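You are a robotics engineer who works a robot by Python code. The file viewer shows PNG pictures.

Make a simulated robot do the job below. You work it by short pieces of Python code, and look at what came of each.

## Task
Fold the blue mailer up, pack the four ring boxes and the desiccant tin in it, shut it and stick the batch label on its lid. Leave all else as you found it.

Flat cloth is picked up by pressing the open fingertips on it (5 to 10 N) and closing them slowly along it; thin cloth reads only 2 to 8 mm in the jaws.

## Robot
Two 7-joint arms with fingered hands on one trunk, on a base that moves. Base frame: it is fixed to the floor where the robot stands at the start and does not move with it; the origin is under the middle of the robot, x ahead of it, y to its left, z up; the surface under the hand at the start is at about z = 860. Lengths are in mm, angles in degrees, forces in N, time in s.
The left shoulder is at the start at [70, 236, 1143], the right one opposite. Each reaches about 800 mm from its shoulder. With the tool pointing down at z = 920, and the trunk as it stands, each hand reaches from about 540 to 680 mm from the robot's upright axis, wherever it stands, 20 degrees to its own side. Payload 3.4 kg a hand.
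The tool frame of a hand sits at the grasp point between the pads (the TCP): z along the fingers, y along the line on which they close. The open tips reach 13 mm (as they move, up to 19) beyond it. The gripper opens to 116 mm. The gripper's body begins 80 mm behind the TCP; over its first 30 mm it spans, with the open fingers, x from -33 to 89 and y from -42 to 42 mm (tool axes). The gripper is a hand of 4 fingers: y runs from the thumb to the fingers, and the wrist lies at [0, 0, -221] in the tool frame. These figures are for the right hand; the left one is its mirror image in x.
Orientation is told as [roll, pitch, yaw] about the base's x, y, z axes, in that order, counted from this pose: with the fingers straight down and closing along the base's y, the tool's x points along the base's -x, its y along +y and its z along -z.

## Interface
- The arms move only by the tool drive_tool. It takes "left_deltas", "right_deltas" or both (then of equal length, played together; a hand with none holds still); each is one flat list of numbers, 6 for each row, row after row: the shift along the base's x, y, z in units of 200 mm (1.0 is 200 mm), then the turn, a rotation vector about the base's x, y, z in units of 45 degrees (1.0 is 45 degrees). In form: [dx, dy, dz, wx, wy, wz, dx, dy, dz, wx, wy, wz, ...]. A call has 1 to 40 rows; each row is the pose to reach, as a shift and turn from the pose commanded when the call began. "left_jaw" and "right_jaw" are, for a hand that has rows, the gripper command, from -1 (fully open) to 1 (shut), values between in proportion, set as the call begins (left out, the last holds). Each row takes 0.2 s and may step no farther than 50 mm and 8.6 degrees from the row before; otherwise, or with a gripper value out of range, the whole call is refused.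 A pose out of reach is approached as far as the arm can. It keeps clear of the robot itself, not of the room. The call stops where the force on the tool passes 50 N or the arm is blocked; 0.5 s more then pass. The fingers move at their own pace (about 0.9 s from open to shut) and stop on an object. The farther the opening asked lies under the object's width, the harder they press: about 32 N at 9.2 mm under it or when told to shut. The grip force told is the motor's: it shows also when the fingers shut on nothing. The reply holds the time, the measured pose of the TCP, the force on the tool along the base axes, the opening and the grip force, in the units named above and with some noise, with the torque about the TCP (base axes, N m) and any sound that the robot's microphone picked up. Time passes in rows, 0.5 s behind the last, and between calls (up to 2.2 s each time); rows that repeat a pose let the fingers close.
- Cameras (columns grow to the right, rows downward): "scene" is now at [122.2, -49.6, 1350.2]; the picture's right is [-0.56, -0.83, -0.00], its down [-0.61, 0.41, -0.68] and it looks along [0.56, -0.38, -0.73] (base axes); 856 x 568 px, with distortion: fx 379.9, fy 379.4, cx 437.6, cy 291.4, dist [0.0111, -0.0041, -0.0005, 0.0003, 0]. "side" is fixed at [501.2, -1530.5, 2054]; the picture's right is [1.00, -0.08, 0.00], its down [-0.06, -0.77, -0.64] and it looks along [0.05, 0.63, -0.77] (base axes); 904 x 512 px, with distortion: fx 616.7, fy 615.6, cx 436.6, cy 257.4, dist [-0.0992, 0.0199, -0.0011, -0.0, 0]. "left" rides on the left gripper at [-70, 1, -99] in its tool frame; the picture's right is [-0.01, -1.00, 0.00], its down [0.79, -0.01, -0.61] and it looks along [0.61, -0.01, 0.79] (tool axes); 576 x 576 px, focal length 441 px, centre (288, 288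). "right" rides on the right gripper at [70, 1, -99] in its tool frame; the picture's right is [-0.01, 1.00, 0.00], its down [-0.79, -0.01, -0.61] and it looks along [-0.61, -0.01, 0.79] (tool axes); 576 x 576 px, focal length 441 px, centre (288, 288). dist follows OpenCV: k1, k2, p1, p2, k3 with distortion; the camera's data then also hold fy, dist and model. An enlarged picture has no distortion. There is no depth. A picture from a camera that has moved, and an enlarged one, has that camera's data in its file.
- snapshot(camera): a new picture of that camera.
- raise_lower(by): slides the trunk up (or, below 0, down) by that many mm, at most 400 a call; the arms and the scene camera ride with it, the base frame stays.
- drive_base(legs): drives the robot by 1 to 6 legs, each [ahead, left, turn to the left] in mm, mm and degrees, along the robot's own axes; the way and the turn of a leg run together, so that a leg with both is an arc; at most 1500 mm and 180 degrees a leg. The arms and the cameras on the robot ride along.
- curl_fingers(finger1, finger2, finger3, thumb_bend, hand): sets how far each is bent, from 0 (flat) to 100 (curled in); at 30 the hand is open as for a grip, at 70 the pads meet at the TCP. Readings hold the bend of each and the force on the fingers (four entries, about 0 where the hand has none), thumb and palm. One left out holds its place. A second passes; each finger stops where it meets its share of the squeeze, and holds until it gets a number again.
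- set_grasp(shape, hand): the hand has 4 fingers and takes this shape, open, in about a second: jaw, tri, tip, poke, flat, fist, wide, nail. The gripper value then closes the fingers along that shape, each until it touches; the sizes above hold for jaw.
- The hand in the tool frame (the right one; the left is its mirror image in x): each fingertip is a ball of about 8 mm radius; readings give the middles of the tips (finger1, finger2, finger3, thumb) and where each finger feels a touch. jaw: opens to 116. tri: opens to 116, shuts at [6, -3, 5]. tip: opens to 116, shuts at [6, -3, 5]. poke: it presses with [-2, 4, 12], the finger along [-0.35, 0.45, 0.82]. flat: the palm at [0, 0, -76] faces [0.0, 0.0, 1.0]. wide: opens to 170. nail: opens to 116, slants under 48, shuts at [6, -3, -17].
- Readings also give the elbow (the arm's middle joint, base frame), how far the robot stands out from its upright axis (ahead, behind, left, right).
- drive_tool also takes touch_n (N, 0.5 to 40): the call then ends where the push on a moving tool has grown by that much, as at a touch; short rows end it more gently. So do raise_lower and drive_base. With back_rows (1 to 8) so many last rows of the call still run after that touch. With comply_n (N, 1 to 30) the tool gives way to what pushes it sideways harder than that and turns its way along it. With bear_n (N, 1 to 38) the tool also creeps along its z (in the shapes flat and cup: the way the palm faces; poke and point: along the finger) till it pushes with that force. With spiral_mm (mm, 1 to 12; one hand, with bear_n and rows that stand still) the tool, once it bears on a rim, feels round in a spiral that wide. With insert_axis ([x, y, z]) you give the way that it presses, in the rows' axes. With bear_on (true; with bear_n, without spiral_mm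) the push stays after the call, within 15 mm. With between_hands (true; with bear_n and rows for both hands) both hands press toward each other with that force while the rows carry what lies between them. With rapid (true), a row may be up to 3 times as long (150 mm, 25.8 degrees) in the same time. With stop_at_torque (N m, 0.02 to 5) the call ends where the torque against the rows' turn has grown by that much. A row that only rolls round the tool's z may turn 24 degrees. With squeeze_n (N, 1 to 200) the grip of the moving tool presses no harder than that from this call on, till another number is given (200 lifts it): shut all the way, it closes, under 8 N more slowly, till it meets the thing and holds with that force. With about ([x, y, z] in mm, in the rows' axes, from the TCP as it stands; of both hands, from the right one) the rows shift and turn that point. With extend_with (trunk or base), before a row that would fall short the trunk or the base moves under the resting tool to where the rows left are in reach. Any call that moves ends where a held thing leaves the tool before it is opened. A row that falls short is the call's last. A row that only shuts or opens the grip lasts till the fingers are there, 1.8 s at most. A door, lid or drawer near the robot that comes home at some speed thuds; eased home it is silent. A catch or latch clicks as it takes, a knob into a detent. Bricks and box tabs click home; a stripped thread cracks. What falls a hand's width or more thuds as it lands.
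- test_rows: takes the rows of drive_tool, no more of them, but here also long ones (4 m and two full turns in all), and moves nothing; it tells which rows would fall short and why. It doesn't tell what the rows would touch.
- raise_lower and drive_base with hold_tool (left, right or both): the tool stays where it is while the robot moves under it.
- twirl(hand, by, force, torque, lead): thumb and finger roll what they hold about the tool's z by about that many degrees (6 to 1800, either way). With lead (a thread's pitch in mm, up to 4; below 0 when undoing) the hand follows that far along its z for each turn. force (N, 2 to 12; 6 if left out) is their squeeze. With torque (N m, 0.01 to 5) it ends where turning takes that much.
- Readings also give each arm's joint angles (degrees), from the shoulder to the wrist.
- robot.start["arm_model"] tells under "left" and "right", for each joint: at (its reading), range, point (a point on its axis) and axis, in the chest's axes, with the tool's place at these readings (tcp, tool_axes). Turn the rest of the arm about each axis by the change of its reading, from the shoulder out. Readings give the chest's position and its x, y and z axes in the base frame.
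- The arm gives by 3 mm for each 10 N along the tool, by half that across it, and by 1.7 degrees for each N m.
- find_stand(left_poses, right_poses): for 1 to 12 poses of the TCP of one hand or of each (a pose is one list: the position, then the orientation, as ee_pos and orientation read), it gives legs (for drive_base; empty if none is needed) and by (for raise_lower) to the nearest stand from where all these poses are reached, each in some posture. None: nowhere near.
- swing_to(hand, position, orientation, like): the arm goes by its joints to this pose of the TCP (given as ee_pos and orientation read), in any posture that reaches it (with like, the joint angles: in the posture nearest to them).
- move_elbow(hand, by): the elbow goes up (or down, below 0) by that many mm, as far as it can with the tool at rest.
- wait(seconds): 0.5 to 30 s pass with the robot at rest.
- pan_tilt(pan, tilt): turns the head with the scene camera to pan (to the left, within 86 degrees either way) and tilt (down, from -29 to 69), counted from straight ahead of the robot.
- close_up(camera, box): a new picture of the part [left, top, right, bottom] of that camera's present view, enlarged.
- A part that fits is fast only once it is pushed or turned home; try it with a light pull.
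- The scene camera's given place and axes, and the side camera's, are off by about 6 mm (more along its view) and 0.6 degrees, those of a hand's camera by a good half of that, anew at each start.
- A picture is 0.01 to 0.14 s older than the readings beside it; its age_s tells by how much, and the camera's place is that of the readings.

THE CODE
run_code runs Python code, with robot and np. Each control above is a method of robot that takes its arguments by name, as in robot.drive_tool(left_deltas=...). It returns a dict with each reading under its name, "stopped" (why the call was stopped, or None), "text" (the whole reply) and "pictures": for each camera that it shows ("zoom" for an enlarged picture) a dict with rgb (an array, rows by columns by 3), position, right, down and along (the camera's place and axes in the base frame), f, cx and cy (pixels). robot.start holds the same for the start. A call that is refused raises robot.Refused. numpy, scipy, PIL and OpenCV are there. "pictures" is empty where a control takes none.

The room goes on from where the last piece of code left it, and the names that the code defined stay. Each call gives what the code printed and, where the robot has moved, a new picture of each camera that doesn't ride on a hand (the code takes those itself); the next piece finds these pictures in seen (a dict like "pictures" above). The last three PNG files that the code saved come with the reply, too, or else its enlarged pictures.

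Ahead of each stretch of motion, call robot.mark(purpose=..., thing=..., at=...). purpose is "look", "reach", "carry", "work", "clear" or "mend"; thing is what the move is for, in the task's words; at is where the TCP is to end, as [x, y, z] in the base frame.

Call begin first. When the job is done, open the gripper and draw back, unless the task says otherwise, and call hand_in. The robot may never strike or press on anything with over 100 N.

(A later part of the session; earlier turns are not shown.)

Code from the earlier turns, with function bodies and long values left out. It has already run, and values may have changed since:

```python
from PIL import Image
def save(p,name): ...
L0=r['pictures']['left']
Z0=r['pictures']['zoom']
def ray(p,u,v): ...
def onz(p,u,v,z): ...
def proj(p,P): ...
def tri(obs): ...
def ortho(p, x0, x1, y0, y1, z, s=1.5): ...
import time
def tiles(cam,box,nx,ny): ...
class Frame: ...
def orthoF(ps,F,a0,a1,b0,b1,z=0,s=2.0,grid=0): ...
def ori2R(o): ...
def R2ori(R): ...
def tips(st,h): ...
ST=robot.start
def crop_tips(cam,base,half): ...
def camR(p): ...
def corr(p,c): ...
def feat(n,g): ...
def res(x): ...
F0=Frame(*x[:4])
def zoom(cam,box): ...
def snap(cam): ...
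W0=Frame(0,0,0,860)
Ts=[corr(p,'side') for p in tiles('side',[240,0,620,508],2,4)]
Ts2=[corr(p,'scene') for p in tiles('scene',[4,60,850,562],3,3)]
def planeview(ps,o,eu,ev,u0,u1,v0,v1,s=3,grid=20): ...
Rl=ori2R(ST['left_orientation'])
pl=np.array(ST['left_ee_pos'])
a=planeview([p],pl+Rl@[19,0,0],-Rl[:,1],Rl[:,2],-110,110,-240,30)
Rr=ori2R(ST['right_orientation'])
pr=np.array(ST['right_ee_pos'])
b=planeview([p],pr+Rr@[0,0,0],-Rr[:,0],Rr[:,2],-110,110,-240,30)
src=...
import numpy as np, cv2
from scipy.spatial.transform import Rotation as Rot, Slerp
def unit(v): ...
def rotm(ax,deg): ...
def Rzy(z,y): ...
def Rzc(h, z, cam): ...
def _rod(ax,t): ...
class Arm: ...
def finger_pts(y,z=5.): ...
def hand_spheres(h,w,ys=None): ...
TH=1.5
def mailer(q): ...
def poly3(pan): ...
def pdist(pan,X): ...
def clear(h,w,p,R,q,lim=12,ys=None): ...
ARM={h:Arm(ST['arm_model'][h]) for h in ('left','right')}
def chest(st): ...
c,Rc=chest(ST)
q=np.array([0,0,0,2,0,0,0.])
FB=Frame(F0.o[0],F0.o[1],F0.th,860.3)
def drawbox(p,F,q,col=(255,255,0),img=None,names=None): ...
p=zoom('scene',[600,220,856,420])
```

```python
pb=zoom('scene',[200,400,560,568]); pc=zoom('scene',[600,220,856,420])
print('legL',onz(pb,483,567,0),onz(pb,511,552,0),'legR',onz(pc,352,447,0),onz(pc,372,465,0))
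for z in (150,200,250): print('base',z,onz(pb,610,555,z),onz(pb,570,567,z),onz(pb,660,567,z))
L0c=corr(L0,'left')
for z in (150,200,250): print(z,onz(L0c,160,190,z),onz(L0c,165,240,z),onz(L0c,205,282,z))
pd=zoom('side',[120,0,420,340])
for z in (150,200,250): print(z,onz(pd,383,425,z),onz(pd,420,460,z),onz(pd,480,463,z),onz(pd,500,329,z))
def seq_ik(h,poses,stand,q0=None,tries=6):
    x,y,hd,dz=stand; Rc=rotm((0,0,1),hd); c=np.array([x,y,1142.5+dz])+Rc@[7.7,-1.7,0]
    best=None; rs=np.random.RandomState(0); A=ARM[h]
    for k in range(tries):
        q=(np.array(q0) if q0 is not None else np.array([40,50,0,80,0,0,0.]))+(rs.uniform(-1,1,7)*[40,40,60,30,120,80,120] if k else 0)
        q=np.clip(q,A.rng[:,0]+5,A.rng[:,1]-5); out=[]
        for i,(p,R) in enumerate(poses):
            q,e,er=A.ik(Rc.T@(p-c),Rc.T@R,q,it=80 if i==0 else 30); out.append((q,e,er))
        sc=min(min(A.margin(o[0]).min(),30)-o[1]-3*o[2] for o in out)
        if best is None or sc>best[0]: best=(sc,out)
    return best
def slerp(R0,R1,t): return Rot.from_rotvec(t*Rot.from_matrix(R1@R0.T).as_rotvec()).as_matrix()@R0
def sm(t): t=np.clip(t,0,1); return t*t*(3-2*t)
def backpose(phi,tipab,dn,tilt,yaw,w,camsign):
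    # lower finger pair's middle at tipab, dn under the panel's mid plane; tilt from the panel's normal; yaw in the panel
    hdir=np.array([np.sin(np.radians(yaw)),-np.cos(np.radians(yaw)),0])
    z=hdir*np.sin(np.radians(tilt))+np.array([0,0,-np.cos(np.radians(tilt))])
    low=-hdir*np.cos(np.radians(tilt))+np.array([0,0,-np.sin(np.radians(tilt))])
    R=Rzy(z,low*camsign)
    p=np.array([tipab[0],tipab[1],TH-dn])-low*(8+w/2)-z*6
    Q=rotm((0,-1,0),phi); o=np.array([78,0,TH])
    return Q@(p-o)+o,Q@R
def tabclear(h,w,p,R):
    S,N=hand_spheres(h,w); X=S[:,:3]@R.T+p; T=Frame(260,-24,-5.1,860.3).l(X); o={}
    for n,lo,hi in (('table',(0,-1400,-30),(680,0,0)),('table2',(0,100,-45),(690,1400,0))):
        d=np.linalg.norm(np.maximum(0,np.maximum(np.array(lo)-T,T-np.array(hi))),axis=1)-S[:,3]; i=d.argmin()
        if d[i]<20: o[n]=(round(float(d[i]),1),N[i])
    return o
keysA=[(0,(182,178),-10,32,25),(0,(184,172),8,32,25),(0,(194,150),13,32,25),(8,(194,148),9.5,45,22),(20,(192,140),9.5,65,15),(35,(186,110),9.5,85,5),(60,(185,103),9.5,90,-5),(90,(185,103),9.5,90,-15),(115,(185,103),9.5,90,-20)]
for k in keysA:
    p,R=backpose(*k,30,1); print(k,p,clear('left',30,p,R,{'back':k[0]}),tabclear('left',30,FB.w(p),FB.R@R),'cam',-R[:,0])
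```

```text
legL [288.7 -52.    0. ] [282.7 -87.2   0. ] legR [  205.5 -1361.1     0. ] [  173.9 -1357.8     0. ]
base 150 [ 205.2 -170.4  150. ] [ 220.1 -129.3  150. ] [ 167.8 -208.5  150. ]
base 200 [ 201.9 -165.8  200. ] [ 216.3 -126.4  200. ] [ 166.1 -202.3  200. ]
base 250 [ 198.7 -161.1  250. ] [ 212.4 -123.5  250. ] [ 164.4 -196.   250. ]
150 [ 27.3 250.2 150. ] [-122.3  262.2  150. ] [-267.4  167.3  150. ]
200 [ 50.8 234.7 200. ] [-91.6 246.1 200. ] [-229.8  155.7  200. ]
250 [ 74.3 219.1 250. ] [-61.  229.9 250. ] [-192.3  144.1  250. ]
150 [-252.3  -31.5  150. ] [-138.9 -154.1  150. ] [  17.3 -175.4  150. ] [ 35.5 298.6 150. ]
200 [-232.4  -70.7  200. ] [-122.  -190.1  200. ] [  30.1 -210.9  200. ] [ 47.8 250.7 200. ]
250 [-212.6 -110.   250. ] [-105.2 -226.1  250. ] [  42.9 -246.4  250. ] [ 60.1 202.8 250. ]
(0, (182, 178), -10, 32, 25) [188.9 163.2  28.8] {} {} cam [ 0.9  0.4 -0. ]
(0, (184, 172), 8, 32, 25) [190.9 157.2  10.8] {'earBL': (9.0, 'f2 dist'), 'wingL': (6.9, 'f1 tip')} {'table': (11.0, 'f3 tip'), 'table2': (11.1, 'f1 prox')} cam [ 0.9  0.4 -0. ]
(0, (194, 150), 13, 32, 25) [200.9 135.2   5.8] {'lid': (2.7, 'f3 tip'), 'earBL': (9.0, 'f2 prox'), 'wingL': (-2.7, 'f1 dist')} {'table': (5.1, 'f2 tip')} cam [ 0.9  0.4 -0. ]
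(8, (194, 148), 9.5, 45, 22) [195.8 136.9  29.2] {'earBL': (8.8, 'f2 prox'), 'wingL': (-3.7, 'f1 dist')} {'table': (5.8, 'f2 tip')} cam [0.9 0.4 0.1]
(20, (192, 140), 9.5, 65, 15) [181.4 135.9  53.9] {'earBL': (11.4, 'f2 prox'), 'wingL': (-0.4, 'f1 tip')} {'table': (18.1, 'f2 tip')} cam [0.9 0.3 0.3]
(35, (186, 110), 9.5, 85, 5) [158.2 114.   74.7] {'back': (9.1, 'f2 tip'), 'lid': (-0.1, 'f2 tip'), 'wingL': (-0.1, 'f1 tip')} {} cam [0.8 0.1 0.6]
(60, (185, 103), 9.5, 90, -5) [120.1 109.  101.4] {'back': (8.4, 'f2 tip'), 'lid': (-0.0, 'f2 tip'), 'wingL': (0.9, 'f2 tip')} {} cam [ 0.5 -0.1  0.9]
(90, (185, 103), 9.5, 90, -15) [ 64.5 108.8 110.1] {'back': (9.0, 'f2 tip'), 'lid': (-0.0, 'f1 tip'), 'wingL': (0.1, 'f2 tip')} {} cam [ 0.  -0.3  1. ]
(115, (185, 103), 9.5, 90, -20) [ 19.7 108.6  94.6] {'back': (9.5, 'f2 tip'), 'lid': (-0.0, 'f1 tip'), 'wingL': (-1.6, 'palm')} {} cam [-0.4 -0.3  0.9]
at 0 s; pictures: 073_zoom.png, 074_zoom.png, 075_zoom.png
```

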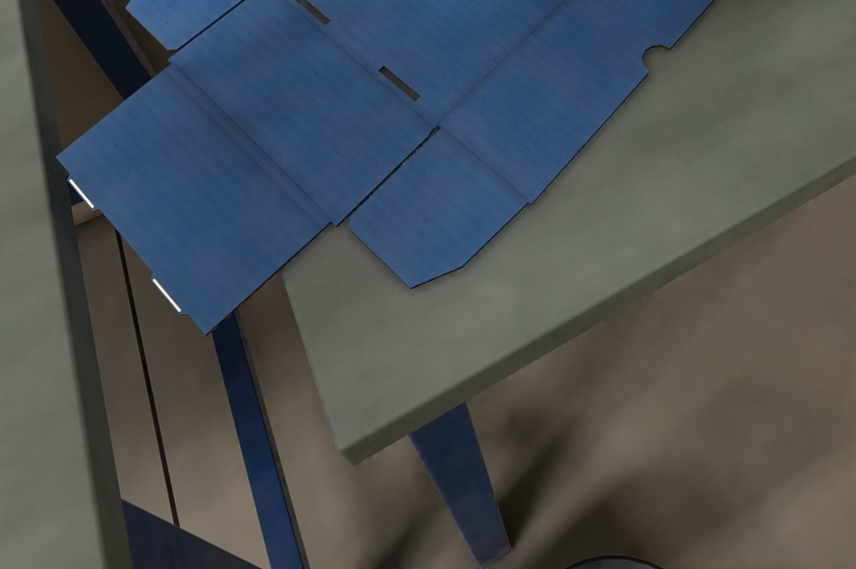

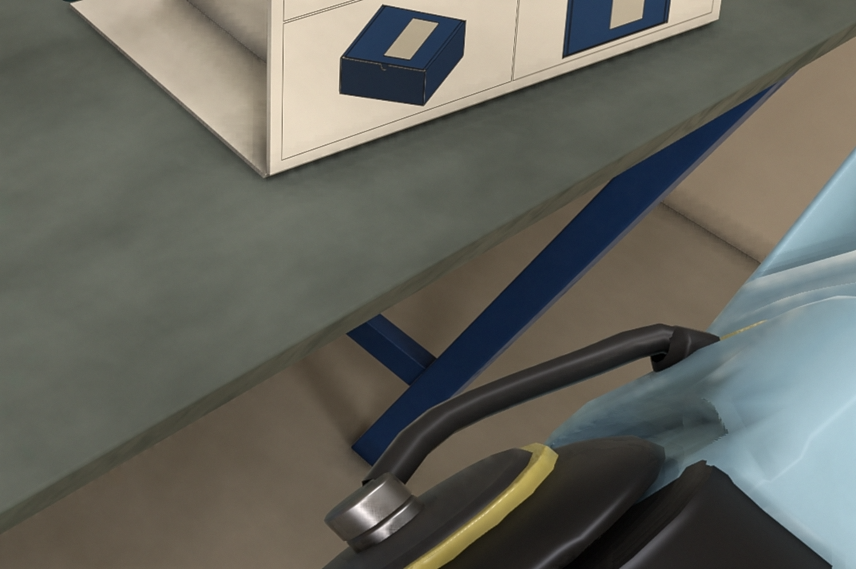

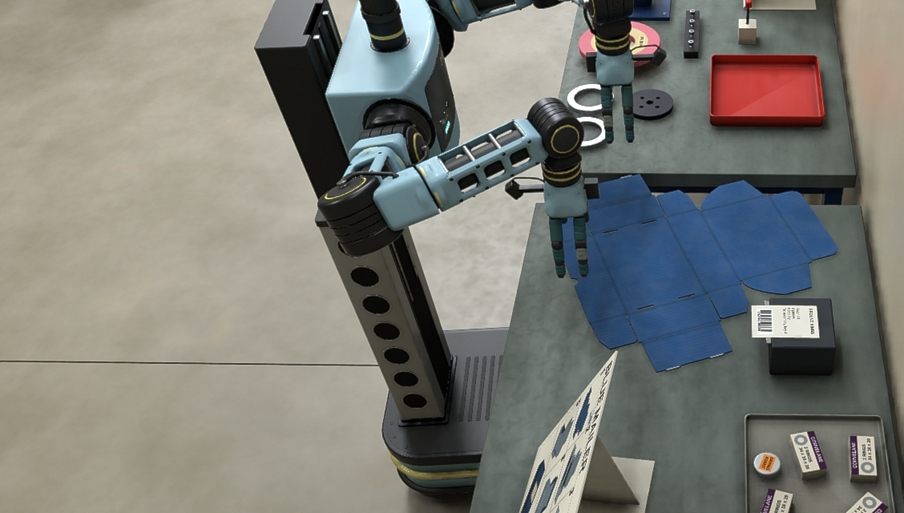

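```python
def sind(x): return np.sin(np.radians(x))
def cosd(x): return np.cos(np.radians(x))
def shovel(h,tip,hd,tilt,w,cam=None,row=0):
    """tool points toward horizontal heading hd (deg, box frame, 0=+a), tilted from vertical; y lies in the tilt plane.
    tip = middle of the lower (outer) finger pair; row=+1/-1: the finger on the camera's side / far side instead"""
    hv=np.array([cosd(hd),sind(hd),0]); z=hv*sind(tilt)+np.array([0,0,-cosd(tilt)]); low=-hv*cosd(tilt)+np.array([0,0,-sind(tilt)])
    side=np.cross(hv,[0,0,1.]) if h=='left' else -np.cross(hv,[0,0,1.])   # camera toward the robot's middle
    if cam==-1: side=-side
    R=Rzc(h,z,side)
    return np.array(tip,float)-low*(8+w/2)-z*6-side*19*row,R
def front_keys(w=30,b=45):
    K=[((-176,b,14),40),((-168,b,-8),40),((-140,b,-11),40)]
    for phi in (15,35,55,75,95,110,120):
        r=59; K.append(((-78-r*cosd(phi)-9.5*sind(phi),b,TH+r*sind(phi)-9.5*cosd(phi)),40+min(phi,60)/6,phi))
    return [(shovel('left',k[0],-10,k[1],w),{'front':k[2] if len(k)>2 else 0,'back':90}) for k in K]
def ear_keys(h,fb,end=115):
    s=1 if h=='left' else -1; f=1 if fb=='B' else -1; n='ear'+fb+('L' if s==1 else 'R'); out=[]
    for ang in (-18,0,20,40,60,80,100,end):
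        r=58; tilt=50
        c=np.array([f*(78-r*sind(ang)+9.5*cosd(ang)),s*(118+r*cosd(ang)+9.5*sind(ang)),36])
        yaw=np.interp(ang,[0,50,115],[-4,0,38])*f
        hd=-s*90+s*yaw
        p,R=shovel(h,c,hd,tilt,0,row=f)
        # the upper finger of that row leads once the push turns along the fingers
        low=R[:,1]*np.sign(-R[2,1]); p=p+low*16*np.interp(ang,[0,40],[0.5,1])
        out.append(((p,R),{'front':90,'back':90,n:max(ang,0)}))
    return out
def side_keys(h,w=90,a=-25):
    s=1 if h=='left' else -1; n='L' if s==1 else 'R'; q0={'front':90,'back':90,'earF'+n:90,'earB'+n:90}; out=[]
    for tip,t in (((a,s*296,14),50),((a,s*290,-8),50),((a,s*263,-11),50)):
        out.append((shovel(h,tip,-s*90,t,w),dict(q0)))
    for o,i,r,t in ((10,0,60,55),(30,0,60,55),(60,0,60,55),(90,0,58,55),(90,30,56,50),(90,60,54,42),(90,90,54,32),(90,120,54,15),(90,150,54,0),(90,170,54,-6),(90,180,54,-8)):
        q=dict(q0); q['out'+n]=o; q['in'+n]=i; R,tt,_=mailer(q)['in'+n]
        aa=np.interp(o,[0,90],[a,-8])
        out.append((shovel(h,R@[aa,s*(200+r),-9.5]+tt,-s*90,t,w),q))
    return out
TF=Frame(260,-24,-5.1,860.3); c1=TF.w([80,-233,0]); F1=Frame(c1[0],c1[1],-25,860.3); print(c1)
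def show(h,w,K,F):
    for (p,R),q in K: print(p,{k:v for k,v in q.items() if v not in (90,)},clear(h,w,p,R,q,8),tabclear(h,w,F.w(p),F.R@R))
print('front');show('left',30,front_keys(),F1)
print('earB');show('left',0,ear_keys('left','B'),F1)
print('earF');show('left',0,ear_keys('left','F'),F1)
print('side');show('left',90,side_keys('left'),F1)
print('sideR');show('right',90,side_keys('right')[:5],F1)
```

```text
[ 319.  -263.2  860.3]
front
[-162.4   42.6   33.4] {'front': 0} {} {}
[-154.4   42.6   11.4] {'front': 0} {} {}
[-126.4   42.6    8.4] {'front': 0} {'front': (-3.0, 'f3 dist')} {'table': (11.3, 'f2 tip')}
[-124.7   42.8   27.6] {'front': 15} {'front': (-2.2, 'f3 dist')} {'table': (18.4, 'f3 tip')}
[-120.2   43.    48.2] {'front': 35} {'front': (-2.1, 'f3 tip')} {}
[-109.3   43.2   65.7] {'front': 55} {'front': (-2.5, 'f3 tip')} {}
[-92.4  43.2  77.5] {'front': 75} {'front': (-2.6, 'f3 tip')} {}
[-72.3  43.2  82.6] {'front': 95} {'front': (-2.5, 'f3 tip')} {}
[-56.7  43.2  81.7] {'front': 110} {'front': (-2.2, 'f3 tip')} {}
[-46.7  43.2  78.8] {'front': 120} {'front': (-1.9, 'f3 tip')} {}
earB
[124.2 173.5  39.9] {'earBL': 0} {} {}
[106.8 179.3  39.9] {'earBL': 0} {'earBL': (-0.4, 'f1 dist')} {}
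[ 86.4 182.1  36.8] {'earBL': 20} {'earBL': (-0.7, 'f1 tip')} {'table': (19.0, 'f3 prox')}
[ 67.1 178.   33.7] {'earBL': 40} {'earBL': (0.5, 'f1 tip')} {'table': (15.9, 'f3 prox')}
[ 50.4 166.9  33.7] {'earBL': 60} {'earBL': (0.6, 'f1 tip')} {'table': (15.9, 'f3 prox')}
[ 37.7 152.4  33.7] {'earBL': 80} {'earBL': (0.7, 'f1 tip')} {'table': (15.9, 'f3 prox')}
[ 31.1 135.1  33.7] {'earBL': 100} {'earBL': (0.7, 'f1 tip')} {'table': (15.9, 'f3 prox')}
[ 30.4 121.5  33.7] {'earBL': 115} {'earBL': (0.7, 'f1 tip')} {'table': (15.9, 'f3 prox')}
earF
[-124.2  173.5   39.9] {'earFL': 0} {} {}
[-106.8  179.3   39.9] {'earFL': 0} {'earFL': (-0.4, 'f2 dist')} {}
[-86.4 182.1  36.8] {'earFL': 20} {'earFL': (-0.7, 'f2 tip')} {'table': (19.5, 'f3 tip')}
[-67.1 178.   33.7] {'earFL': 40} {'earFL': (0.5, 'f2 tip')} {'table': (15.9, 'f3 prox')}
[-50.4 166.9  33.7] {'earFL': 60} {'earFL': (0.6, 'f2 tip')} {'table': (15.9, 'f3 prox')}
[-37.7 152.4  33.7] {'earFL': 80} {'earFL': (0.7, 'f2 tip')} {'table': (15.9, 'f3 prox')}
[-31.1 135.1  33.7] {'earFL': 100} {'earFL': (0.7, 'f2 tip')} {'table': (15.9, 'f3 prox')}
[-30.4 121.5  33.7] {'earFL': 115} {'earFL': (0.7, 'f2 tip')} {'table': (15.9, 'f3 prox')}
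side
[-25.  266.5  58.5] {} {} {}
[-25.  260.5  36.5] {} {} {'table2': (11.3, 'f4 prox')}
[-25.  233.5  33.5] {} {'inL': (-4.2, 'f3 dist')} {'table': (9.1, 'f3 tip')}
[-23.1 234.   63.3] {'outL': 10, 'inL': 0} {'inL': (-4.6, 'f3 dist')} {'table': (13.5, 'f3 tip')}
[-19.3 220.5 110.1] {'outL': 30, 'inL': 0} {'inL': (-0.4, 'f3 dist')} {}
[-13.7 172.7 164.9] {'outL': 60, 'inL': 0} {'inL': (0.4, 'f3 tip')} {}
[ -8.  104.  186.4] {'inL': 0} {'inL': (0.8, 'f3 tip')} {}
[ -8.   69.2 179. ] {'inL': 30} {'inL': (1.0, 'f3 tip')} {}
[ -8.   39.6 155.8] {'inL': 60} {'inL': (1.0, 'f4 tip')} {}
[ -8.   20.  122.4] {} {'inL': (0.8, 'f3 tip')} {}
[-8.  13.6 79.2] {'inL': 120} {'inL': (0.7, 'f3 tip')} {}
[-8. 26. 41.] {'inL': 150} {'inL': (0.5, 'f3 tip')} {}
[-8.  42.  24.9] {'inL': 170} {'base': (3.4, 'f1 tip'), 'inL': (0.3, 'f3 tip')} {'table': (6.4, 'f1 tip')}
[-8.  51.2 20.1] {'inL': 180} {'base': (-3.3, 'f1 tip'), 'earFL': (4.1, 'f4 tip'), 'earBL': (4.1, 'f3 tip'), 'outL': (6.1, 'f3 tip'), 'spL': (3.2, 'f3 prox'), 'inL': (0.1, 'f3 tip')} {'table': (-0.3, 'f1 tip')}
sideR
[ -25.  -266.5   58.5] {} {} {}
[ -25.  -260.5   36.5] {} {} {'table': (16.6, 'f3 tip')}
[ -25.  -233.5   33.5] {} {'inR': (-4.2, 'f3 dist')} {'table': (7.4, 'f3 tip')}
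[ -23.1 -234.    63.3] {'outR': 10, 'inR': 0} {'inR': (-4.6, 'f3 dist')} {'table': (13.1, 'f3 tip')}
[ -19.3 -220.5  110.1] {'outR': 30, 'inR': 0} {'inR': (-0.4, 'f3 dist')} {}
at 0 s; pictures: none, as the robot has not moved
```

```python
def W(F,K): return [(F.w(p),F.R@R) for (p,R) in K]
def holdpose(h,a,b,w,hd,tilt):
    # y horizontal, across the heading; the lower row of tips presses the base at (a,b)
    hv=np.array([cosd(hd),sind(hd),0]); z=hv*sind(tilt)+np.array([0,0,-cosd(tilt)]); low=-hv*cosd(tilt)+np.array([0,0,-sind(tilt)])
    R=Rzc(h,z,low); return np.array([a,b,3+8.])-low*19-z*6,R
SEQ={'A':('left',W(FB,[backpose(*k,30,1) for k in keysA])),
 'holdA':('right',W(FB,[holdpose('right',10,-40,70,5,30)])),
 'holdC':('right',W(F1,[holdpose('right',5,-55,70,10,8)])),
 'front':('left',W(F1,[k[0] for k in front_keys()][::2])),
 'earBL':('left',W(F1,[k[0] for k in ear_keys('left','B')][::2])),
 'earFL':('left',W(F1,[k[0] for k in ear_keys('left','F')][1::2])),
 'sideL':('left',W(F1,[k[0] for k in side_keys('left')][::2])),
 'earBR':('right',W(F1,[k[0] for k in ear_keys('right','B')][::2])),
 'earFR':('right',W(F1,[k[0] for k in ear_keys('right','F')][1::2])),
 'sideR':('right',W(F1,[k[0] for k in side_keys('right')][::2]))}
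t0=time.time()
for st in [(-5,0,0,0),(-60,-80,-25,0),(-60,-80,-25,120),(-100,-70,-25,120),(-60,-80,-25,220)]:
    print(st,{n:round(seq_ik(h,P,st,tries=3)[0]) for n,(h,P) in SEQ.items()},round(time.time()-t0))
```

```text
(-5, 0, 0, 0) {'A': 23, 'holdA': 28, 'holdC': -6, 'front': 5, 'earBL': 5, 'earFL': -341, 'sideL': -119, 'earBR': 13, 'earFR': 8, 'sideR': -15} 1
(-60, -80, -25, 0) {'A': 3, 'holdA': 30, 'holdC': -86, 'front': -88, 'earBL': 11, 'earFL': 8, 'sideL': 5, 'earBR': 14, 'earFR': 9, 'sideR': 1} 3
(-60, -80, -25, 120) {'A': 25, 'holdA': 25, 'holdC': -209, 'front': 6, 'earBL': 24, 'earFL': 23, 'sideL': 11, 'earBR': 29, 'earFR': 23, 'sideR': 11} 4
(-100, -70, -25, 120) {'A': 2, 'holdA': 9, 'holdC': 11, 'front': 8, 'earBL': 21, 'earFL': 22, 'sideL': 13, 'earBR': 21, 'earFR': 23, 'sideR': 13} 5
(-60, -80, -25, 220) {'A': -76, 'holdA': 3, 'holdC': 18, 'front': 15, 'earBL': 4, 'earFL': 27, 'sideL': 17, 'earBR': 4, 'earFR': 26, 'sideR': 18} 7
at 0 s; pictures: none, as the robot has not moved
```

```python
t0=time.time()
for xy in [(-70,-80,-25),(-85,-75,-25),(-85,-110,-20),(-80,-130,-15),(-90,-160,-12)]:
    print(xy,'A',[(dz,[round(seq_ik(*SEQ[n],xy+(dz,),tries=3)[0]) for n in ('A','holdA')]) for dz in (80,130,170)])
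    for dz in (170,200):
        print('    ',dz,{n:round(seq_ik(h,P,xy+(dz,),tries=3)[0]) for n,(h,P) in SEQ.items() if n not in('A','holdA')})
print(robot.find_stand(left_poses=[list(p)+list(R2ori(R)) for p,R in SEQ['A'][1][::2]+SEQ['front'][1][:1]+SEQ['earBL'][1][:1]],right_poses=[list(p)+list(R2ori(R)) for p,R in SEQ['holdA'][1]+SEQ['holdC'][1]]))
```

```text
(-70, -80, -25) A [(80, [20, 25]), (130, [26, 21]), (170, [28, 15])]
     170 {'holdC': 18, 'front': 15, 'earBL': 30, 'earFL': 25, 'sideL': 15, 'earBR': 29, 'earFR': 25, 'sideR': 16}
     200 {'holdC': 12, 'front': 16, 'earBL': 7, 'earFL': 26, 'sideL': 17, 'earBR': 5, 'earFR': 26, 'sideR': 17}
(-85, -75, -25) A [(80, [20, 21]), (130, [25, 16]), (170, [-34, 3])]
     170 {'holdC': 12, 'front': 16, 'earBL': 8, 'earFL': 26, 'sideL': 17, 'earBR': 7, 'earFR': 26, 'sideR': 17}
     200 {'holdC': 16, 'front': 19, 'earBL': -3, 'earFL': 26, 'sideL': 19, 'earBR': -3, 'earFR': 27, 'sideR': 19}
(-85, -110, -20) A [(80, [7, 28]), (130, [-17, 24]), (170, [-47, 18])]
     170 {'holdC': 13, 'front': 13, 'earBL': 0, 'earFL': 30, 'sideL': 18, 'earBR': 26, 'earFR': 28, 'sideR': 13}
     200 {'holdC': 22, 'front': 17, 'earBL': -12, 'earFL': 28, 'sideL': 20, 'earBR': 30, 'earFR': 30, 'sideR': 17}
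(-80, -130, -15) A [(80, [4, 30]), (130, [-23, 30]), (170, [-52, 29])]
     170 {'holdC': 13, 'front': 13, 'earBL': -9, 'earFL': 22, 'sideL': 20, 'earBR': 24, 'earFR': 24, 'sideR': 11}
     200 {'holdC': 20, 'front': 16, 'earBL': -35, 'earFL': 22, 'sideL': 22, 'earBR': 26, 'earFR': 30, 'sideR': 13}
(-90, -160, -12) A [(80, [-5, 30]), (130, [-36, 30]), (170, [-62, 28])]
     170 {'holdC': 19, 'front': 11, 'earBL': -73, 'earFL': 19, 'sideL': 22, 'earBR': 24, 'earFR': 20, 'sideR': 10}
     200 {'holdC': 24, 'front': 17, 'earBL': -94, 'earFL': 20, 'sideL': 24, 'earBR': 24, 'earFR': 26, 'sideR': 11}
{'stopped': None, 'text': 'legs: [[225.0, -375.0, 0.0]]\nby: 200.0', 'legs': [[225.0, -375.0, 0.0]], 'by': 200.0, 'pictures': {}}
at 0 s; pictures: scene, side
```

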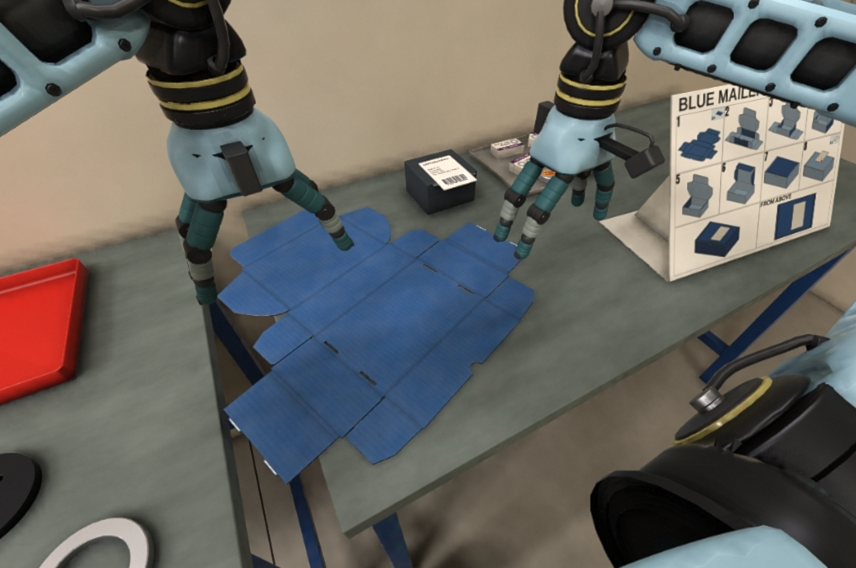

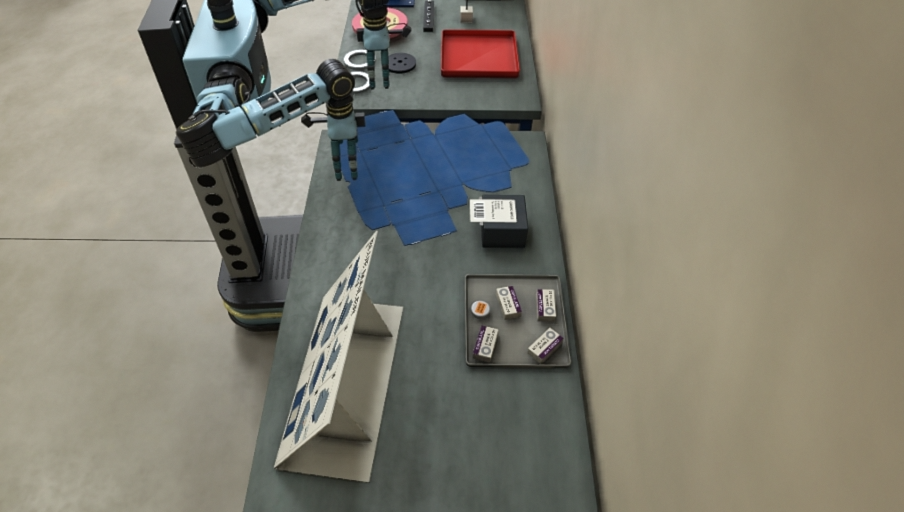

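```python
src2='''
from scipy.interpolate import CubicSpline, PchipInterpolator
CUR={'st':ST}
def pose(h,st=None):
    st=st or CUR['st']; return np.array(st[h+'_ee_pos'],float),ori2R(st[h+'_orientation'])
def dense(keys,n=600,rw=4.0):
    P=np.array([k[0] for k in keys]); Q=[Rot.from_matrix(k[1]).as_quat() for k in keys]
    for i in range(1,len(Q)):
        if Q[i]@Q[i-1]<0: Q[i]=-Q[i]
    Q=np.array(Q); ang=np.degrees((Rot.from_quat(Q[1:])*Rot.from_quat(Q[:-1]).inv()).magnitude())
    s=np.r_[0,np.cumsum(np.maximum(np.hypot(np.linalg.norm(np.diff(P,axis=0),axis=1),ang*1.0),1e-3))]
    t=np.linspace(0,s[-1],n)
    Pd=PchipInterpolator(s,P)(t); Qd=PchipInterpolator(s,Q)(t); Qd/=np.linalg.norm(Qd,axis=1)[:,None]
    return Pd,Rot.from_quat(Qd),np.interp(t,s,np.arange(len(s)))
def path(keys,v=35,wmax=7.5,n=None,ease=True):
    """keys incl. the start; v = mm a row (number, or one for each key); gives poses, one a row"""
    P,R,u=dense(keys); v=np.interp(u,np.arange(len(keys)),np.broadcast_to(v,(len(keys),)))[1:]
    dt=np.maximum(np.linalg.norm(np.diff(P,axis=0),axis=1)/v,np.degrees((R[1:]*R[:-1].inv()).magnitude())/wmax)
    T=np.r_[0,np.cumsum(dt)]; e=1.5 if ease and T[-1]>3 else 0
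    N=n or max(1,int(np.ceil(T[-1]+e)))
    x=np.linspace(0,N,N*20+1); sp=np.minimum(1,np.minimum(x,N-x)/e+.05) if e else np.ones_like(x)
    c=np.r_[0,np.cumsum((sp[1:]+sp[:-1])/2)]; tt=(c/c[-1]*T[-1])[20::20]
    idx=np.interp(tt,T,np.arange(len(T))); sl=Slerp(np.arange(len(T)),R)
    return [(np.array([np.interp(i,np.arange(len(T)),P[:,k]) for k in range(3)]),sl(min(i,len(T)-1)).as_matrix()) for i in idx]
def rows(p0,poses):
    return [float(x) for p,R in poses for x in np.r_[(p-p0[0])/200,np.degrees(Rot.from_matrix(R@p0[1].T).as_rotvec())/45]]
def jaw(w): return float(np.clip(1-2*w/116,-1,1))
def rep(r,hs=('left','right')):
    CUR['st']=r if 'left_ee_pos' in r else CUR['st']
    print('t',r.get('clock'),'stopped:',r['stopped'])
    for h in hs:
        print(' ',h,r[h+'_ee_pos'],r[h+'_orientation'],'F',r[h+'_contact_force'],'T',r[h+'_torque'],'w',r[h+'_width'],'g',r[h+'_grasp_force'],'ff',r[h+'_finger forces'],'q',np.round(r[h+'_joint angles']).astype(int).tolist())
    known=('left_','right_','clock','trunk','robot x','stands','chest','head pan')
    for l in r['text'].split('\\n'):
        if not l.startswith(known) or 'touch' in l: print('  >',l)
    return r
def mk(L,Rr,v,wmax,start=None):
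    K={h:k for h,k in (('left',L),('right',Rr)) if k}; S={h:(start or {}).get(h) or pose(h) for h in K}
    vv={h:(v[h] if isinstance(v,dict) else v) for h in K}
    n=max(len(path([S[h]]+list(k),vv[h],wmax)) for h,k in K.items())
    return {h:path([S[h]]+list(k),vv[h],wmax,n=n) for h,k in K.items()},S
def go(L=None,R=None,v=35,wmax=7.5,lw=None,rw=None,still=0,**kw):
    PP,S=mk(L,R,v,wmax); n=len(list(PP.values())[0])+still
    assert n<=40,n
    a={h+'_deltas':rows(S[h],P+[P[-1]]*still) for h,P in PP.items()}
    if lw is not None: a['left_jaw']=jaw(lw)
    if rw is not None: a['right_jaw']=jaw(rw)
    print('rows',n); return rep(robot.drive_tool(**a,**kw))
def test(L=None,R=None,v=45,wmax=8,M=lambda k:k):
    a={};K={h:[M(x) for x in k] for h,k in (('left',L),('right',R)) if k}
    for h,k in K.items():
        n=max(len(x) for x in K.values()); a[h+'_deltas']=rows(pose(h),list(k)+[k[-1]]*(n-len(k)))
    r=robot.test_rows(**a); print(r['text']); return r
def asif(stand):
    x,y,hd,dz=stand; x0,y0,h0=CUR['st']['robot x, y, heading']; Q=rotm((0,0,1),h0-hd)
    return lambda k:(Q@(k[0]-[x,y,dz])+[x0,y0,0],Q@k[1])
'''
open('mot.py','w').write(src2); exec(src2)
M=asif((-70,-80,-25,160))
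up=lambda k,d:(k[0]+np.array([0,0,d]),k[1])
A=SEQ['A'][1]
test(L=[up(A[0],80)]+A,M=M)
hA=SEQ['holdA'][1][0]; hC=SEQ['holdC'][1][0]
test(R=[up(hA,50),hA,hC],M=M)
test(L=[up(A[0],80),A[-1],(F1.w([-100,200,200]),A[-1][1])]+SEQ['front'][1],M=M)
```

```text
every row is in reach
left fingertips at the last pose, as now bent (base frame): [[552.0, 221.0, 838.0], [555.0, 241.0, 805.0], [464.0, 162.0, 750.0], [462.0, 142.0, 782.0]]
right hand would fall short: row 1, 2, 3 (row 1: the arm would meet the other arm; short by 314.0 mm and 28.0 degrees; another posture of the arm reaches the last pose; with extend_with the robot looks for a place from which the rows are in reach)
right fingertips at the last pose, as now bent (base frame): [[418.0, 7.0, 713.0], [455.0, 14.0, 718.0], [477.0, -116.0, 718.0], [440.0, -123.0, 713.0]]
left hand would fall short: row 3, 4, 5, 6, 7, 8 (row 3: joint 1, 5 at its end (1 is at the shoulder); short by 52.0 mm and 0.0 degrees; another posture of the arm reaches the last pose; with extend_with the robot looks for a place from which the rows are in reach)
left fingertips at the last pose, as now bent (base frame): [[410.0, 15.0, 830.0], [417.0, 52.0, 830.0], [333.0, 67.0, 729.0], [327.0, 30.0, 729.0]]
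at 0 s; pictures: scene, side
```

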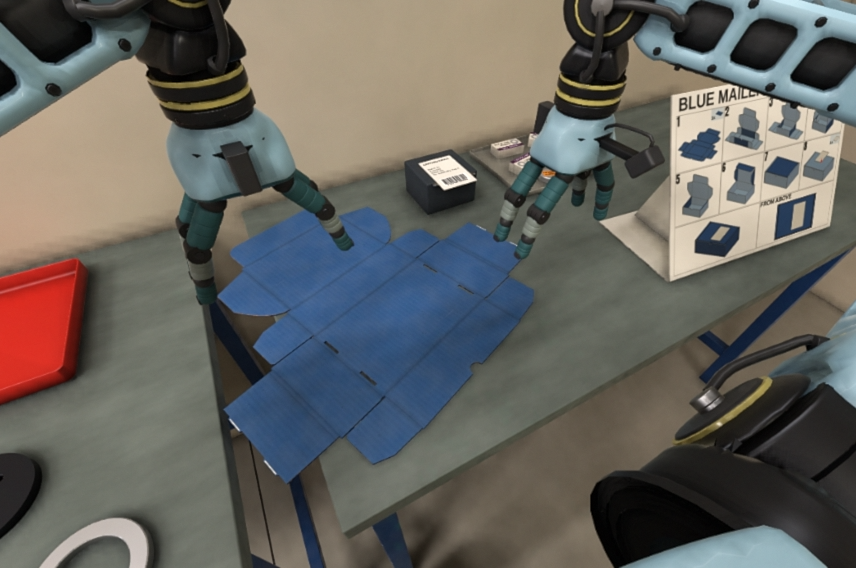

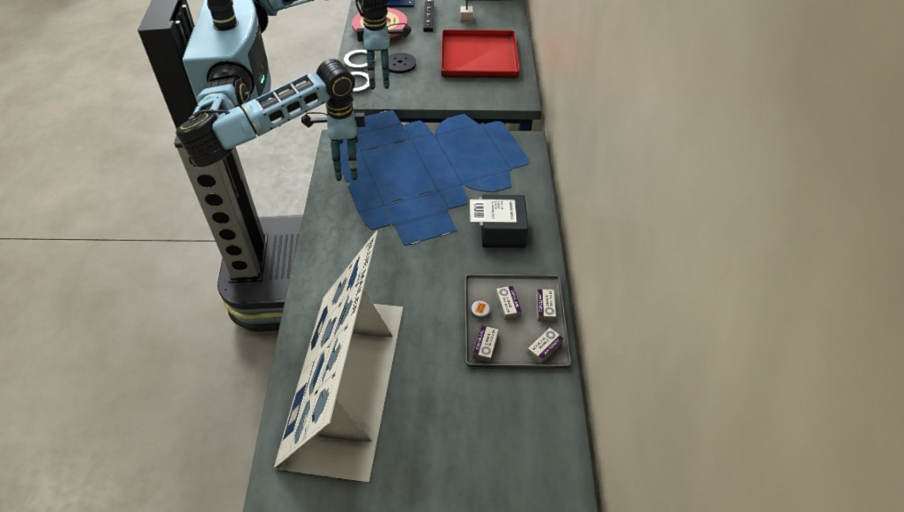

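```python
def trace(h,keys,stand=None,q=None,every=1):
    st=CUR['st']; A=ARM[h]; q=np.array(st[h+'_joint angles']) if q is None else q
    if stand is None: c,Rc=chest(st)
    else:
        x,y,hd,dz=stand; Rc=rotm((0,0,1),hd); c=np.array([x,y,1142.5+dz])+Rc@[7.7,-1.7,0]
    p,R,_,_=A.fk(q); prev=(Rc@p+c,Rc@R)
    for i,k in enumerate(keys):
        worst=0;mm=999
        for t in np.linspace(0,1,13)[1:]:
            q,e,er=A.ik(Rc.T@(prev[0]+(k[0]-prev[0])*t-c),Rc.T@slerp(prev[1],k[1],t),q,it=15); worst=max(worst,e+3*er); mm=min(mm,A.margin(q).min())
        prev=k
        if i%every==0: print(i,np.round(q).astype(int),'err %.0f marg %.0f'%(worst,mm),'elbow',Rc@A.fk(q)[2][3]+c)
    return q
st1=(-70,-80,-25,160)
q=trace('left',[up(A[0],80)]+A[::2]+[(F1.w([-100,250,200]),slerp(A[-1][1],SEQ['front'][1][0][1],.5))]+SEQ['front'][1][::2]+SEQ['earFL'][1][::3]+SEQ['earBL'][1][::3]+SEQ['sideL'][1],st1)
q=trace('right',[up(hA,50),hA,hC]+SEQ['earFR'][1][::3]+SEQ['earBR'][1][::3]+SEQ['sideR'][1],st1)
```

```text
0 [ 71  64 -91  83 -94  40  -5] err 0 marg 18 elbow [ 322.4  254.2 1254.6]
1 [ 57  56 -83  72 -95  33 -11] err 0 marg 57 elbow [ 322.6  231.3 1209.5]
2 [ 55  47 -79  59 -93  34 -18] err 0 marg 57 elbow [ 331.1  191.6 1186.7]
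3 [  10   39  -18   70  -57   24 -109] err 0 marg 61 elbow [ 225.4  223.6 1090.7]
4 [  17   15   17   59  -82   73 -159] err 0 marg 13 elbow [ 224.4  132.  1059.8]
5 [ -13   36   -8  105  -90   27 -171] err 27 marg 1 elbow [ 145.3  252.9 1076.8]
6 [ -64   24   39  143 -110   50 -171] err 155 marg 1 elbow [ -38.2  305.2 1175.4]
7 [ -59   -2  -34  143 -163   50 -171] err 299 marg 1 elbow [-112.8  172.3 1139.8]
8 [ -53   -4  -32  141 -163   48 -171] err 298 marg 1 elbow [-100.8  155.  1119.5]
9 [  98   -2 -145  128 -160   84  -31] err 301 marg 1 elbow [ 333.9  -37.9 1316.1]
10 [ 108  -22 -146  140 -163  114   96] err 688 marg 1 elbow [ 268.6 -106.3 1355.7]
11 [ 52  39 -80  70 -62  79  70] err 732 marg 1 elbow [ 329.1  159.  1164.4]
12 [ 57  30 -75  37 -53  73  73] err 0 marg 35 elbow [ 339.5  112.6 1171.3]
13 [ 52  61 -95 103 -80  12 135] err 0 marg 37 elbow [ 305.2  254.5 1204.3]
14 [ 38  72 -70  88 -47  58  75] err 0 marg 42 elbow [ 272.6  298.6 1220.2]
15 [ 35  67 -69  88 -51  54  78] err 0 marg 56 elbow [ 275.8  285.4 1199.4]
16 [ 37  73 -64  97 -46  57  83] err 0 marg 47 elbow [ 271.7  301.2 1224.7]
17 [ 50  65 -67 112 -60  50 113] err 0 marg 32 elbow [ 300.7  269.7 1221. ]
18 [ 65  52 -83 112 -83  49 139] err 0 marg 31 elbow [ 339.4  207.7 1223.1]
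19 [  43   25  -63  101 -124   86  153] err 0 marg 18 elbow [ 305.4  105.4 1121.8]
20 [  46   16  -73   88 -134   96  155] err 0 marg 17 elbow [ 300.9   61.  1121.5]
0 [ -65  146   48   86 -103   21  138] err 417 marg 1 elbow [  44.4 -542.6 1387.4]
1 [ -65  146   47   86 -117   20  150] err 468 marg 1 elbow [  44.3 -542.7 1387.1]
2 [ -65  146   45  104 -102   42  171] err 449 marg 1 elbow [  44.  -543.3 1386.2]
3 [-65 135   3 113  50  32   4] err 241 marg 1 elbow [ -10.6 -578.3 1360.9]
4 [-65 146  26  82   2  57  38] err 237 marg 1 elbow [  39.9 -548.3 1379.5]
5 [-65 146  23  64  25  57  45] err 298 marg 1 elbow [  38.9 -549.3 1378.5]
6 [-65 146  15 106  97  28  -9] err 279 marg 1 elbow [  36.6 -551.4 1376.6]
7 [-65 136   3  89  28  52  28] err 143 marg 1 elbow [  -9.5 -577.8 1361.2]
8 [-65 140   6  91  35  47  24] err 131 marg 1 elbow [   8.2 -569.1 1367.1]
9 [-64 134   7  96  25  50  34] err 120 marg 1 elbow [ -17.4 -580.6 1361.1]
10 [-56 136  21 111  18  34  54] err 0 marg 3 elbow [ -12.7 -568.8 1394.9]
11 [-64 145  35 112 -16  19  95] err 0 marg 2 elbow [  38.  -547.8 1384.3]
12 [-65 146  45 106 -77  32 164] err 188 marg 1 elbow [  44.  -543.2 1386.3]
13 [-65 146  46 103 -89  50 171] err 278 marg 1 elbow [  44.1 -543.  1386.7]
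at 0 s; pictures: none, as the robot has not moved
```

```python
flip=lambda k:(k[0],k[1]@rotm((0,0,1),180))
fL=lambda n:[flip(k) for k in SEQ[n][1]]
Lk=[up(A[0],80)]+A[::2]+[(FB.w([10,230,130]),A[-1][1]),(F1.w([-150,200,150]),fL('front')[0][1])]+fL('front')[::2]+fL('earFL')[::3]+fL('earBL')[::3]+fL('sideL')
q=trace('left',Lk,st1)
test(L=Lk,M=M)
sc,o=seq_ik('right',[hA],st1,tries=10); print(sc,o[0][0])
Rk=[up(hA,50),hA,hC]+SEQ['earFR'][1][::3]+SEQ['earBR'][1][::3]+SEQ['sideR'][1]
q=trace('right',Rk,st1,o[0][0])
test(L=[up(A[0],80)],R=Rk,M=M)
```

```text
0 [ 71  64 -91  83 -94  40  -5] err 0 marg 18 elbow [ 322.4  254.2 1254.6]
1 [ 57  56 -83  72 -95  33 -11] err 0 marg 57 elbow [ 322.6  231.3 1209.5]
2 [ 55  47 -79  59 -93  34 -18] err 0 marg 57 elbow [ 331.1  191.6 1186.7]
3 [  10   39  -18   70  -57   24 -109] err 0 marg 61 elbow [ 225.4  223.6 1090.7]
4 [  17   15   17   59  -82   73 -159] err 0 marg 13 elbow [ 224.4  132.  1059.8]
5 [ -13   36   -8  105  -90   27 -171] err 27 marg 1 elbow [ 145.3  252.9 1076.8]
6 [ -29   15   27  117  -90   60 -171] err 54 marg 1 elbow [  39.6  222.2 1061.6]
7 [ -65   -8   -7  143 -163   57  -18] err 225 marg 1 elbow [-130.7  162.7 1161.7]
8 [ -65  -22  -28  132 -163   23  -59] err 226 marg 1 elbow [-144.9   88.8 1173.9]
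9 [ -65  -22  -24  130 -163   25  -56] err 162 marg 1 elbow [-144.5   90.2 1172.9]
10 [ -63  -22  -25  133 -163   34  -45] err 143 marg 1 elbow [-139.6   87.6 1164.5]
11 [-23  43  -4 113 -92  68 -82] err 96 marg 1 elbow [ 129.7  293.3 1106.6]
12 [  40   35  -58   70  -78   88 -107] err 0 marg 27 elbow [ 304.1  156.7 1128.5]
13 [  53   28  -63   37  -63   75 -105] err 0 marg 29 elbow [ 334.   110.9 1161.5]
14 [ 34  60 -73 103 -90  20 -42] err 0 marg 41 elbow [ 280.9  263.3 1174.5]
15 [  26   70  -55   88  -52   61 -102] err 0 marg 42 elbow [ 263.1  300.  1205.3]
16 [ 25  65 -55  88 -57  58 -99] err 0 marg 54 elbow [ 264.   286.5 1183. ]
17 [ 26  70 -50  97 -51  60 -94] err 0 marg 47 elbow [ 262.9  301.8 1208.7]
18 [ 39  62 -54 111 -66  55 -65] err 0 marg 33 elbow [ 291.3  267.9 1197.8]
19 [ 50  49 -67 112 -90  57 -40] err 0 marg 31 elbow [ 323.5  207.6 1185.1]
20 [  65   30  -88  101 -108   70  -19] err 0 marg 32 elbow [ 351.7  106.1 1196.4]
21 [  71   17 -103   88 -110   78  -13] err 0 marg 37 elbow [ 349.2   42.9 1207.8]
left hand would fall short: row 6, 7, 8, 9, 10, 11, 12 (row 6: joint 7 at its end (1 is at the shoulder); short by 34.0 mm and 21.0 degrees; another posture of the arm reaches the last pose; with extend_with the robot looks for a place from which the rows are in reach)
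left fingertips at the last pose, as now bent (base frame): [[436.0, 106.0, 727.0], [398.0, 106.0, 727.0], [398.0, -25.0, 714.0], [436.0, -25.0, 714.0]]
17.2463957941665 [ 62.   -5.7 -85.5  37.7  67.2 -42.6 -90.5]
0 [ 64   0 -80  50  61 -51 -85] err 0 marg 18 elbow [ 135.7 -404.1 1188.9]
1 [ 60  -6 -80  38  62 -44 -92] err 0 marg 17 elbow [ 135.7 -374.2 1173.2]
2 [ 53  25 -82  93  50 -79 -32] err 0 marg 22 elbow [  50.5 -496.2 1150.7]
3 [ 14  76 -59 112 122 -36 -93] err 0 marg 29 elbow [-178.3 -576.3 1221.1]
4 [  41   36  -62   70  105  -86 -108] err 0 marg 29 elbow [ -10.1 -523.  1135.4]
5 [  49   26  -49   36  104  -79 -104] err 0 marg 29 elbow [  43.1 -503.3 1151.6]
6 [  9  51 -40 102  80 -35 -47] err 0 marg 39 elbow [-138.4 -529.3 1122.5]
7 [  4  57 -21  88 109 -74 -95] err 0 marg 41 elbow [-161.2 -545.6 1149.9]
8 [  4  51 -21  87 102 -73 -93] err 0 marg 41 elbow [-151.7 -528.3 1124.6]
9 [  3  54 -14  96 108 -76 -86] err 0 marg 39 elbow [-159.3 -537.2 1137.7]
10 [ 17  48 -25 111  99 -71 -60] err 0 marg 33 elbow [-109.9 -538.1 1129.3]
11 [ 33  42 -46 112  81 -70 -42] err 0 marg 31 elbow [ -49.9 -534.7 1132.6]
12 [ 53  29 -74 101  64 -78 -23] err 0 marg 32 elbow [  40.1 -510.1 1157. ]
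13 [ 64  18 -95  89  64 -83 -16] err 0 marg 32 elbow [  91.3 -480.9 1184.1]
right hand would fall short: row 1, 2, 3, 4, 5, 6, 7, 8, 9, 10, 13, 14 (row 1: joint 1, 2 at its end (1 is at the shoulder); short by 232.0 mm and 21.0 degrees; another posture of the arm reaches the last pose; with extend_with the robot looks for a place from which the rows are in reach)
left fingertips at the last pose, as now bent (base frame): [[555.0, 386.0, 770.0], [540.0, 351.0, 770.0], [642.0, 306.0, 840.0], [657.0, 341.0, 840.0]]
right fingertips at the last pose, as now bent (base frame): [[397.0, 21.0, 714.0], [435.0, 21.0, 714.0], [435.0, -111.0, 728.0], [397.0, -111.0, 728.0]]
at 0 s; pictures: scene, side
```

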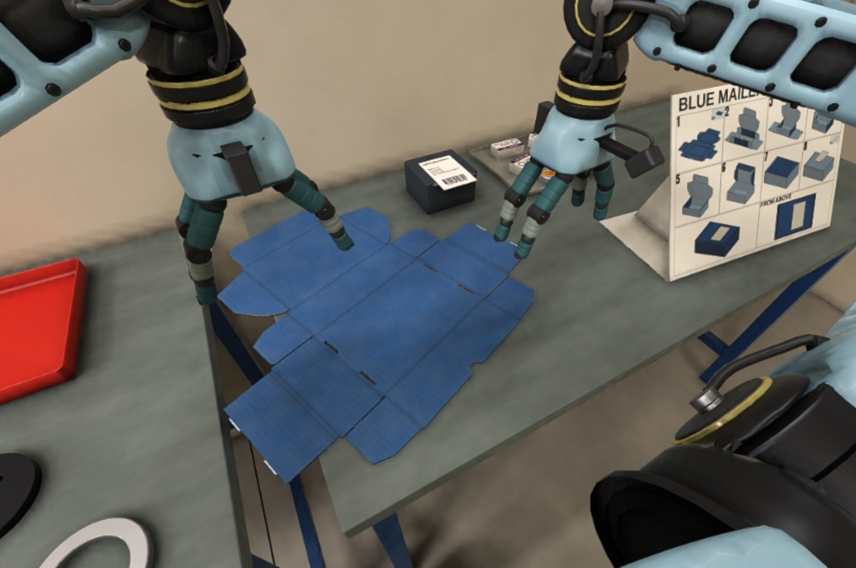

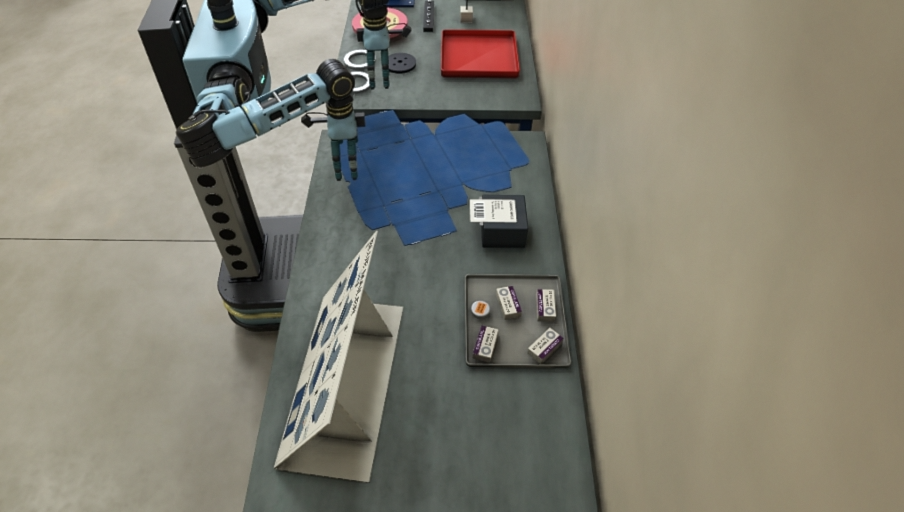

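```python
def leg_to(x,y,hd):
    x0,y0,h0=CUR['st']['robot x, y, heading']; d=rotm((0,0,1),-h0)[:2,:2]@[x-x0,y-y0]; t=np.radians(hd-h0)
    s,c=(np.sin(t)/t,(1-np.cos(t))/t) if abs(t)>1e-4 else (1,0)
    a,l=np.linalg.solve([[s,-c],[c,s]],d); return [float(a),float(l),float(hd-h0)]
robot.mark(purpose='reach',thing='blue mailer',at=[float(v) for v in hA[0]])
r=rep(robot.raise_lower(by=160))
r=rep(robot.drive_base(legs=[leg_to(-70,-80,-25)]))
r=rep(robot.pan_tilt(pan=3,tilt=56))
print(r['robot x, y, heading'],r['chest position'],r['trunk travel left (down, up)'])
```

```text
t 2.5 stopped: None
  left [451.7, -81.3, 1256.7] [0.0, 0.0, 0.0] F [0.5, -0.9, -0.4] T [0.01, -0.02, -0.01] w 115.6 g 0.1 ff [0.0, 0.0, 0.0, 0.0, 0.0, 0.0] q [108, -5, -80, 62, -78, 106, -20]
  right [368.3, -386.9, 1221.9] [0.1, 0.2, 0.0] F [-0.5, -0.2, -0.4] T [0.0, 0.02, -0.01] w 115.9 g 0.0 ff [0.0, 0.1, 0.1, 0.1, 0.0, 0.0] q [8, 107, 9, 115, -67, 98, 117]
t 4.7 stopped: None
  left [311.5, -345.3, 1258.2] [0.2, 0.0, -24.6] F [-0.3, 0.4, 0.4] T [-0.01, 0.02, -0.02] w 115.6 g 0.2 ff [0.0, 0.0, 0.0, 0.1, 0.0, 0.1] q [108, -5, -80, 62, -78, 106, -20]
  right [107.4, -588.8, 1222.3] [0.3, 0.1, -24.5] F [0.1, 0.2, -0.8] T [0.01, 0.01, -0.01] w 115.9 g 0.0 ff [0.0, 0.0, 0.0, 0.0, 0.0, 0.0] q [8, 107, 9, 115, -67, 98, 117]
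t 6.1 stopped: None
  left [311.6, -342.2, 1256.3] [0.1, 0.1, -24.6] F [0.3, -0.5, 0.4] T [-0.05, -0.03, 0.02] w 115.6 g 0.2 ff [0.0, 0.0, 0.1, 0.0, 0.1, 0.0] q [108, -5, -80, 62, -78, 106, -20]
  right [107.0, -587.1, 1221.8] [0.2, 0.1, -24.5] F [0.7, 1.0, 0.1] T [0.04, 0.01, 0.0] w 115.9 g 0.0 ff [0.0, 0.0, 0.1, 0.0, 0.0, 0.1] q [8, 107, 9, 115, -67, 98, 117]
[-66.4, -80.6, -24.4] [-63.2, -84.4, 1303.1] [-809.0, 131.0]
at 6 s; pictures: scene, side
```

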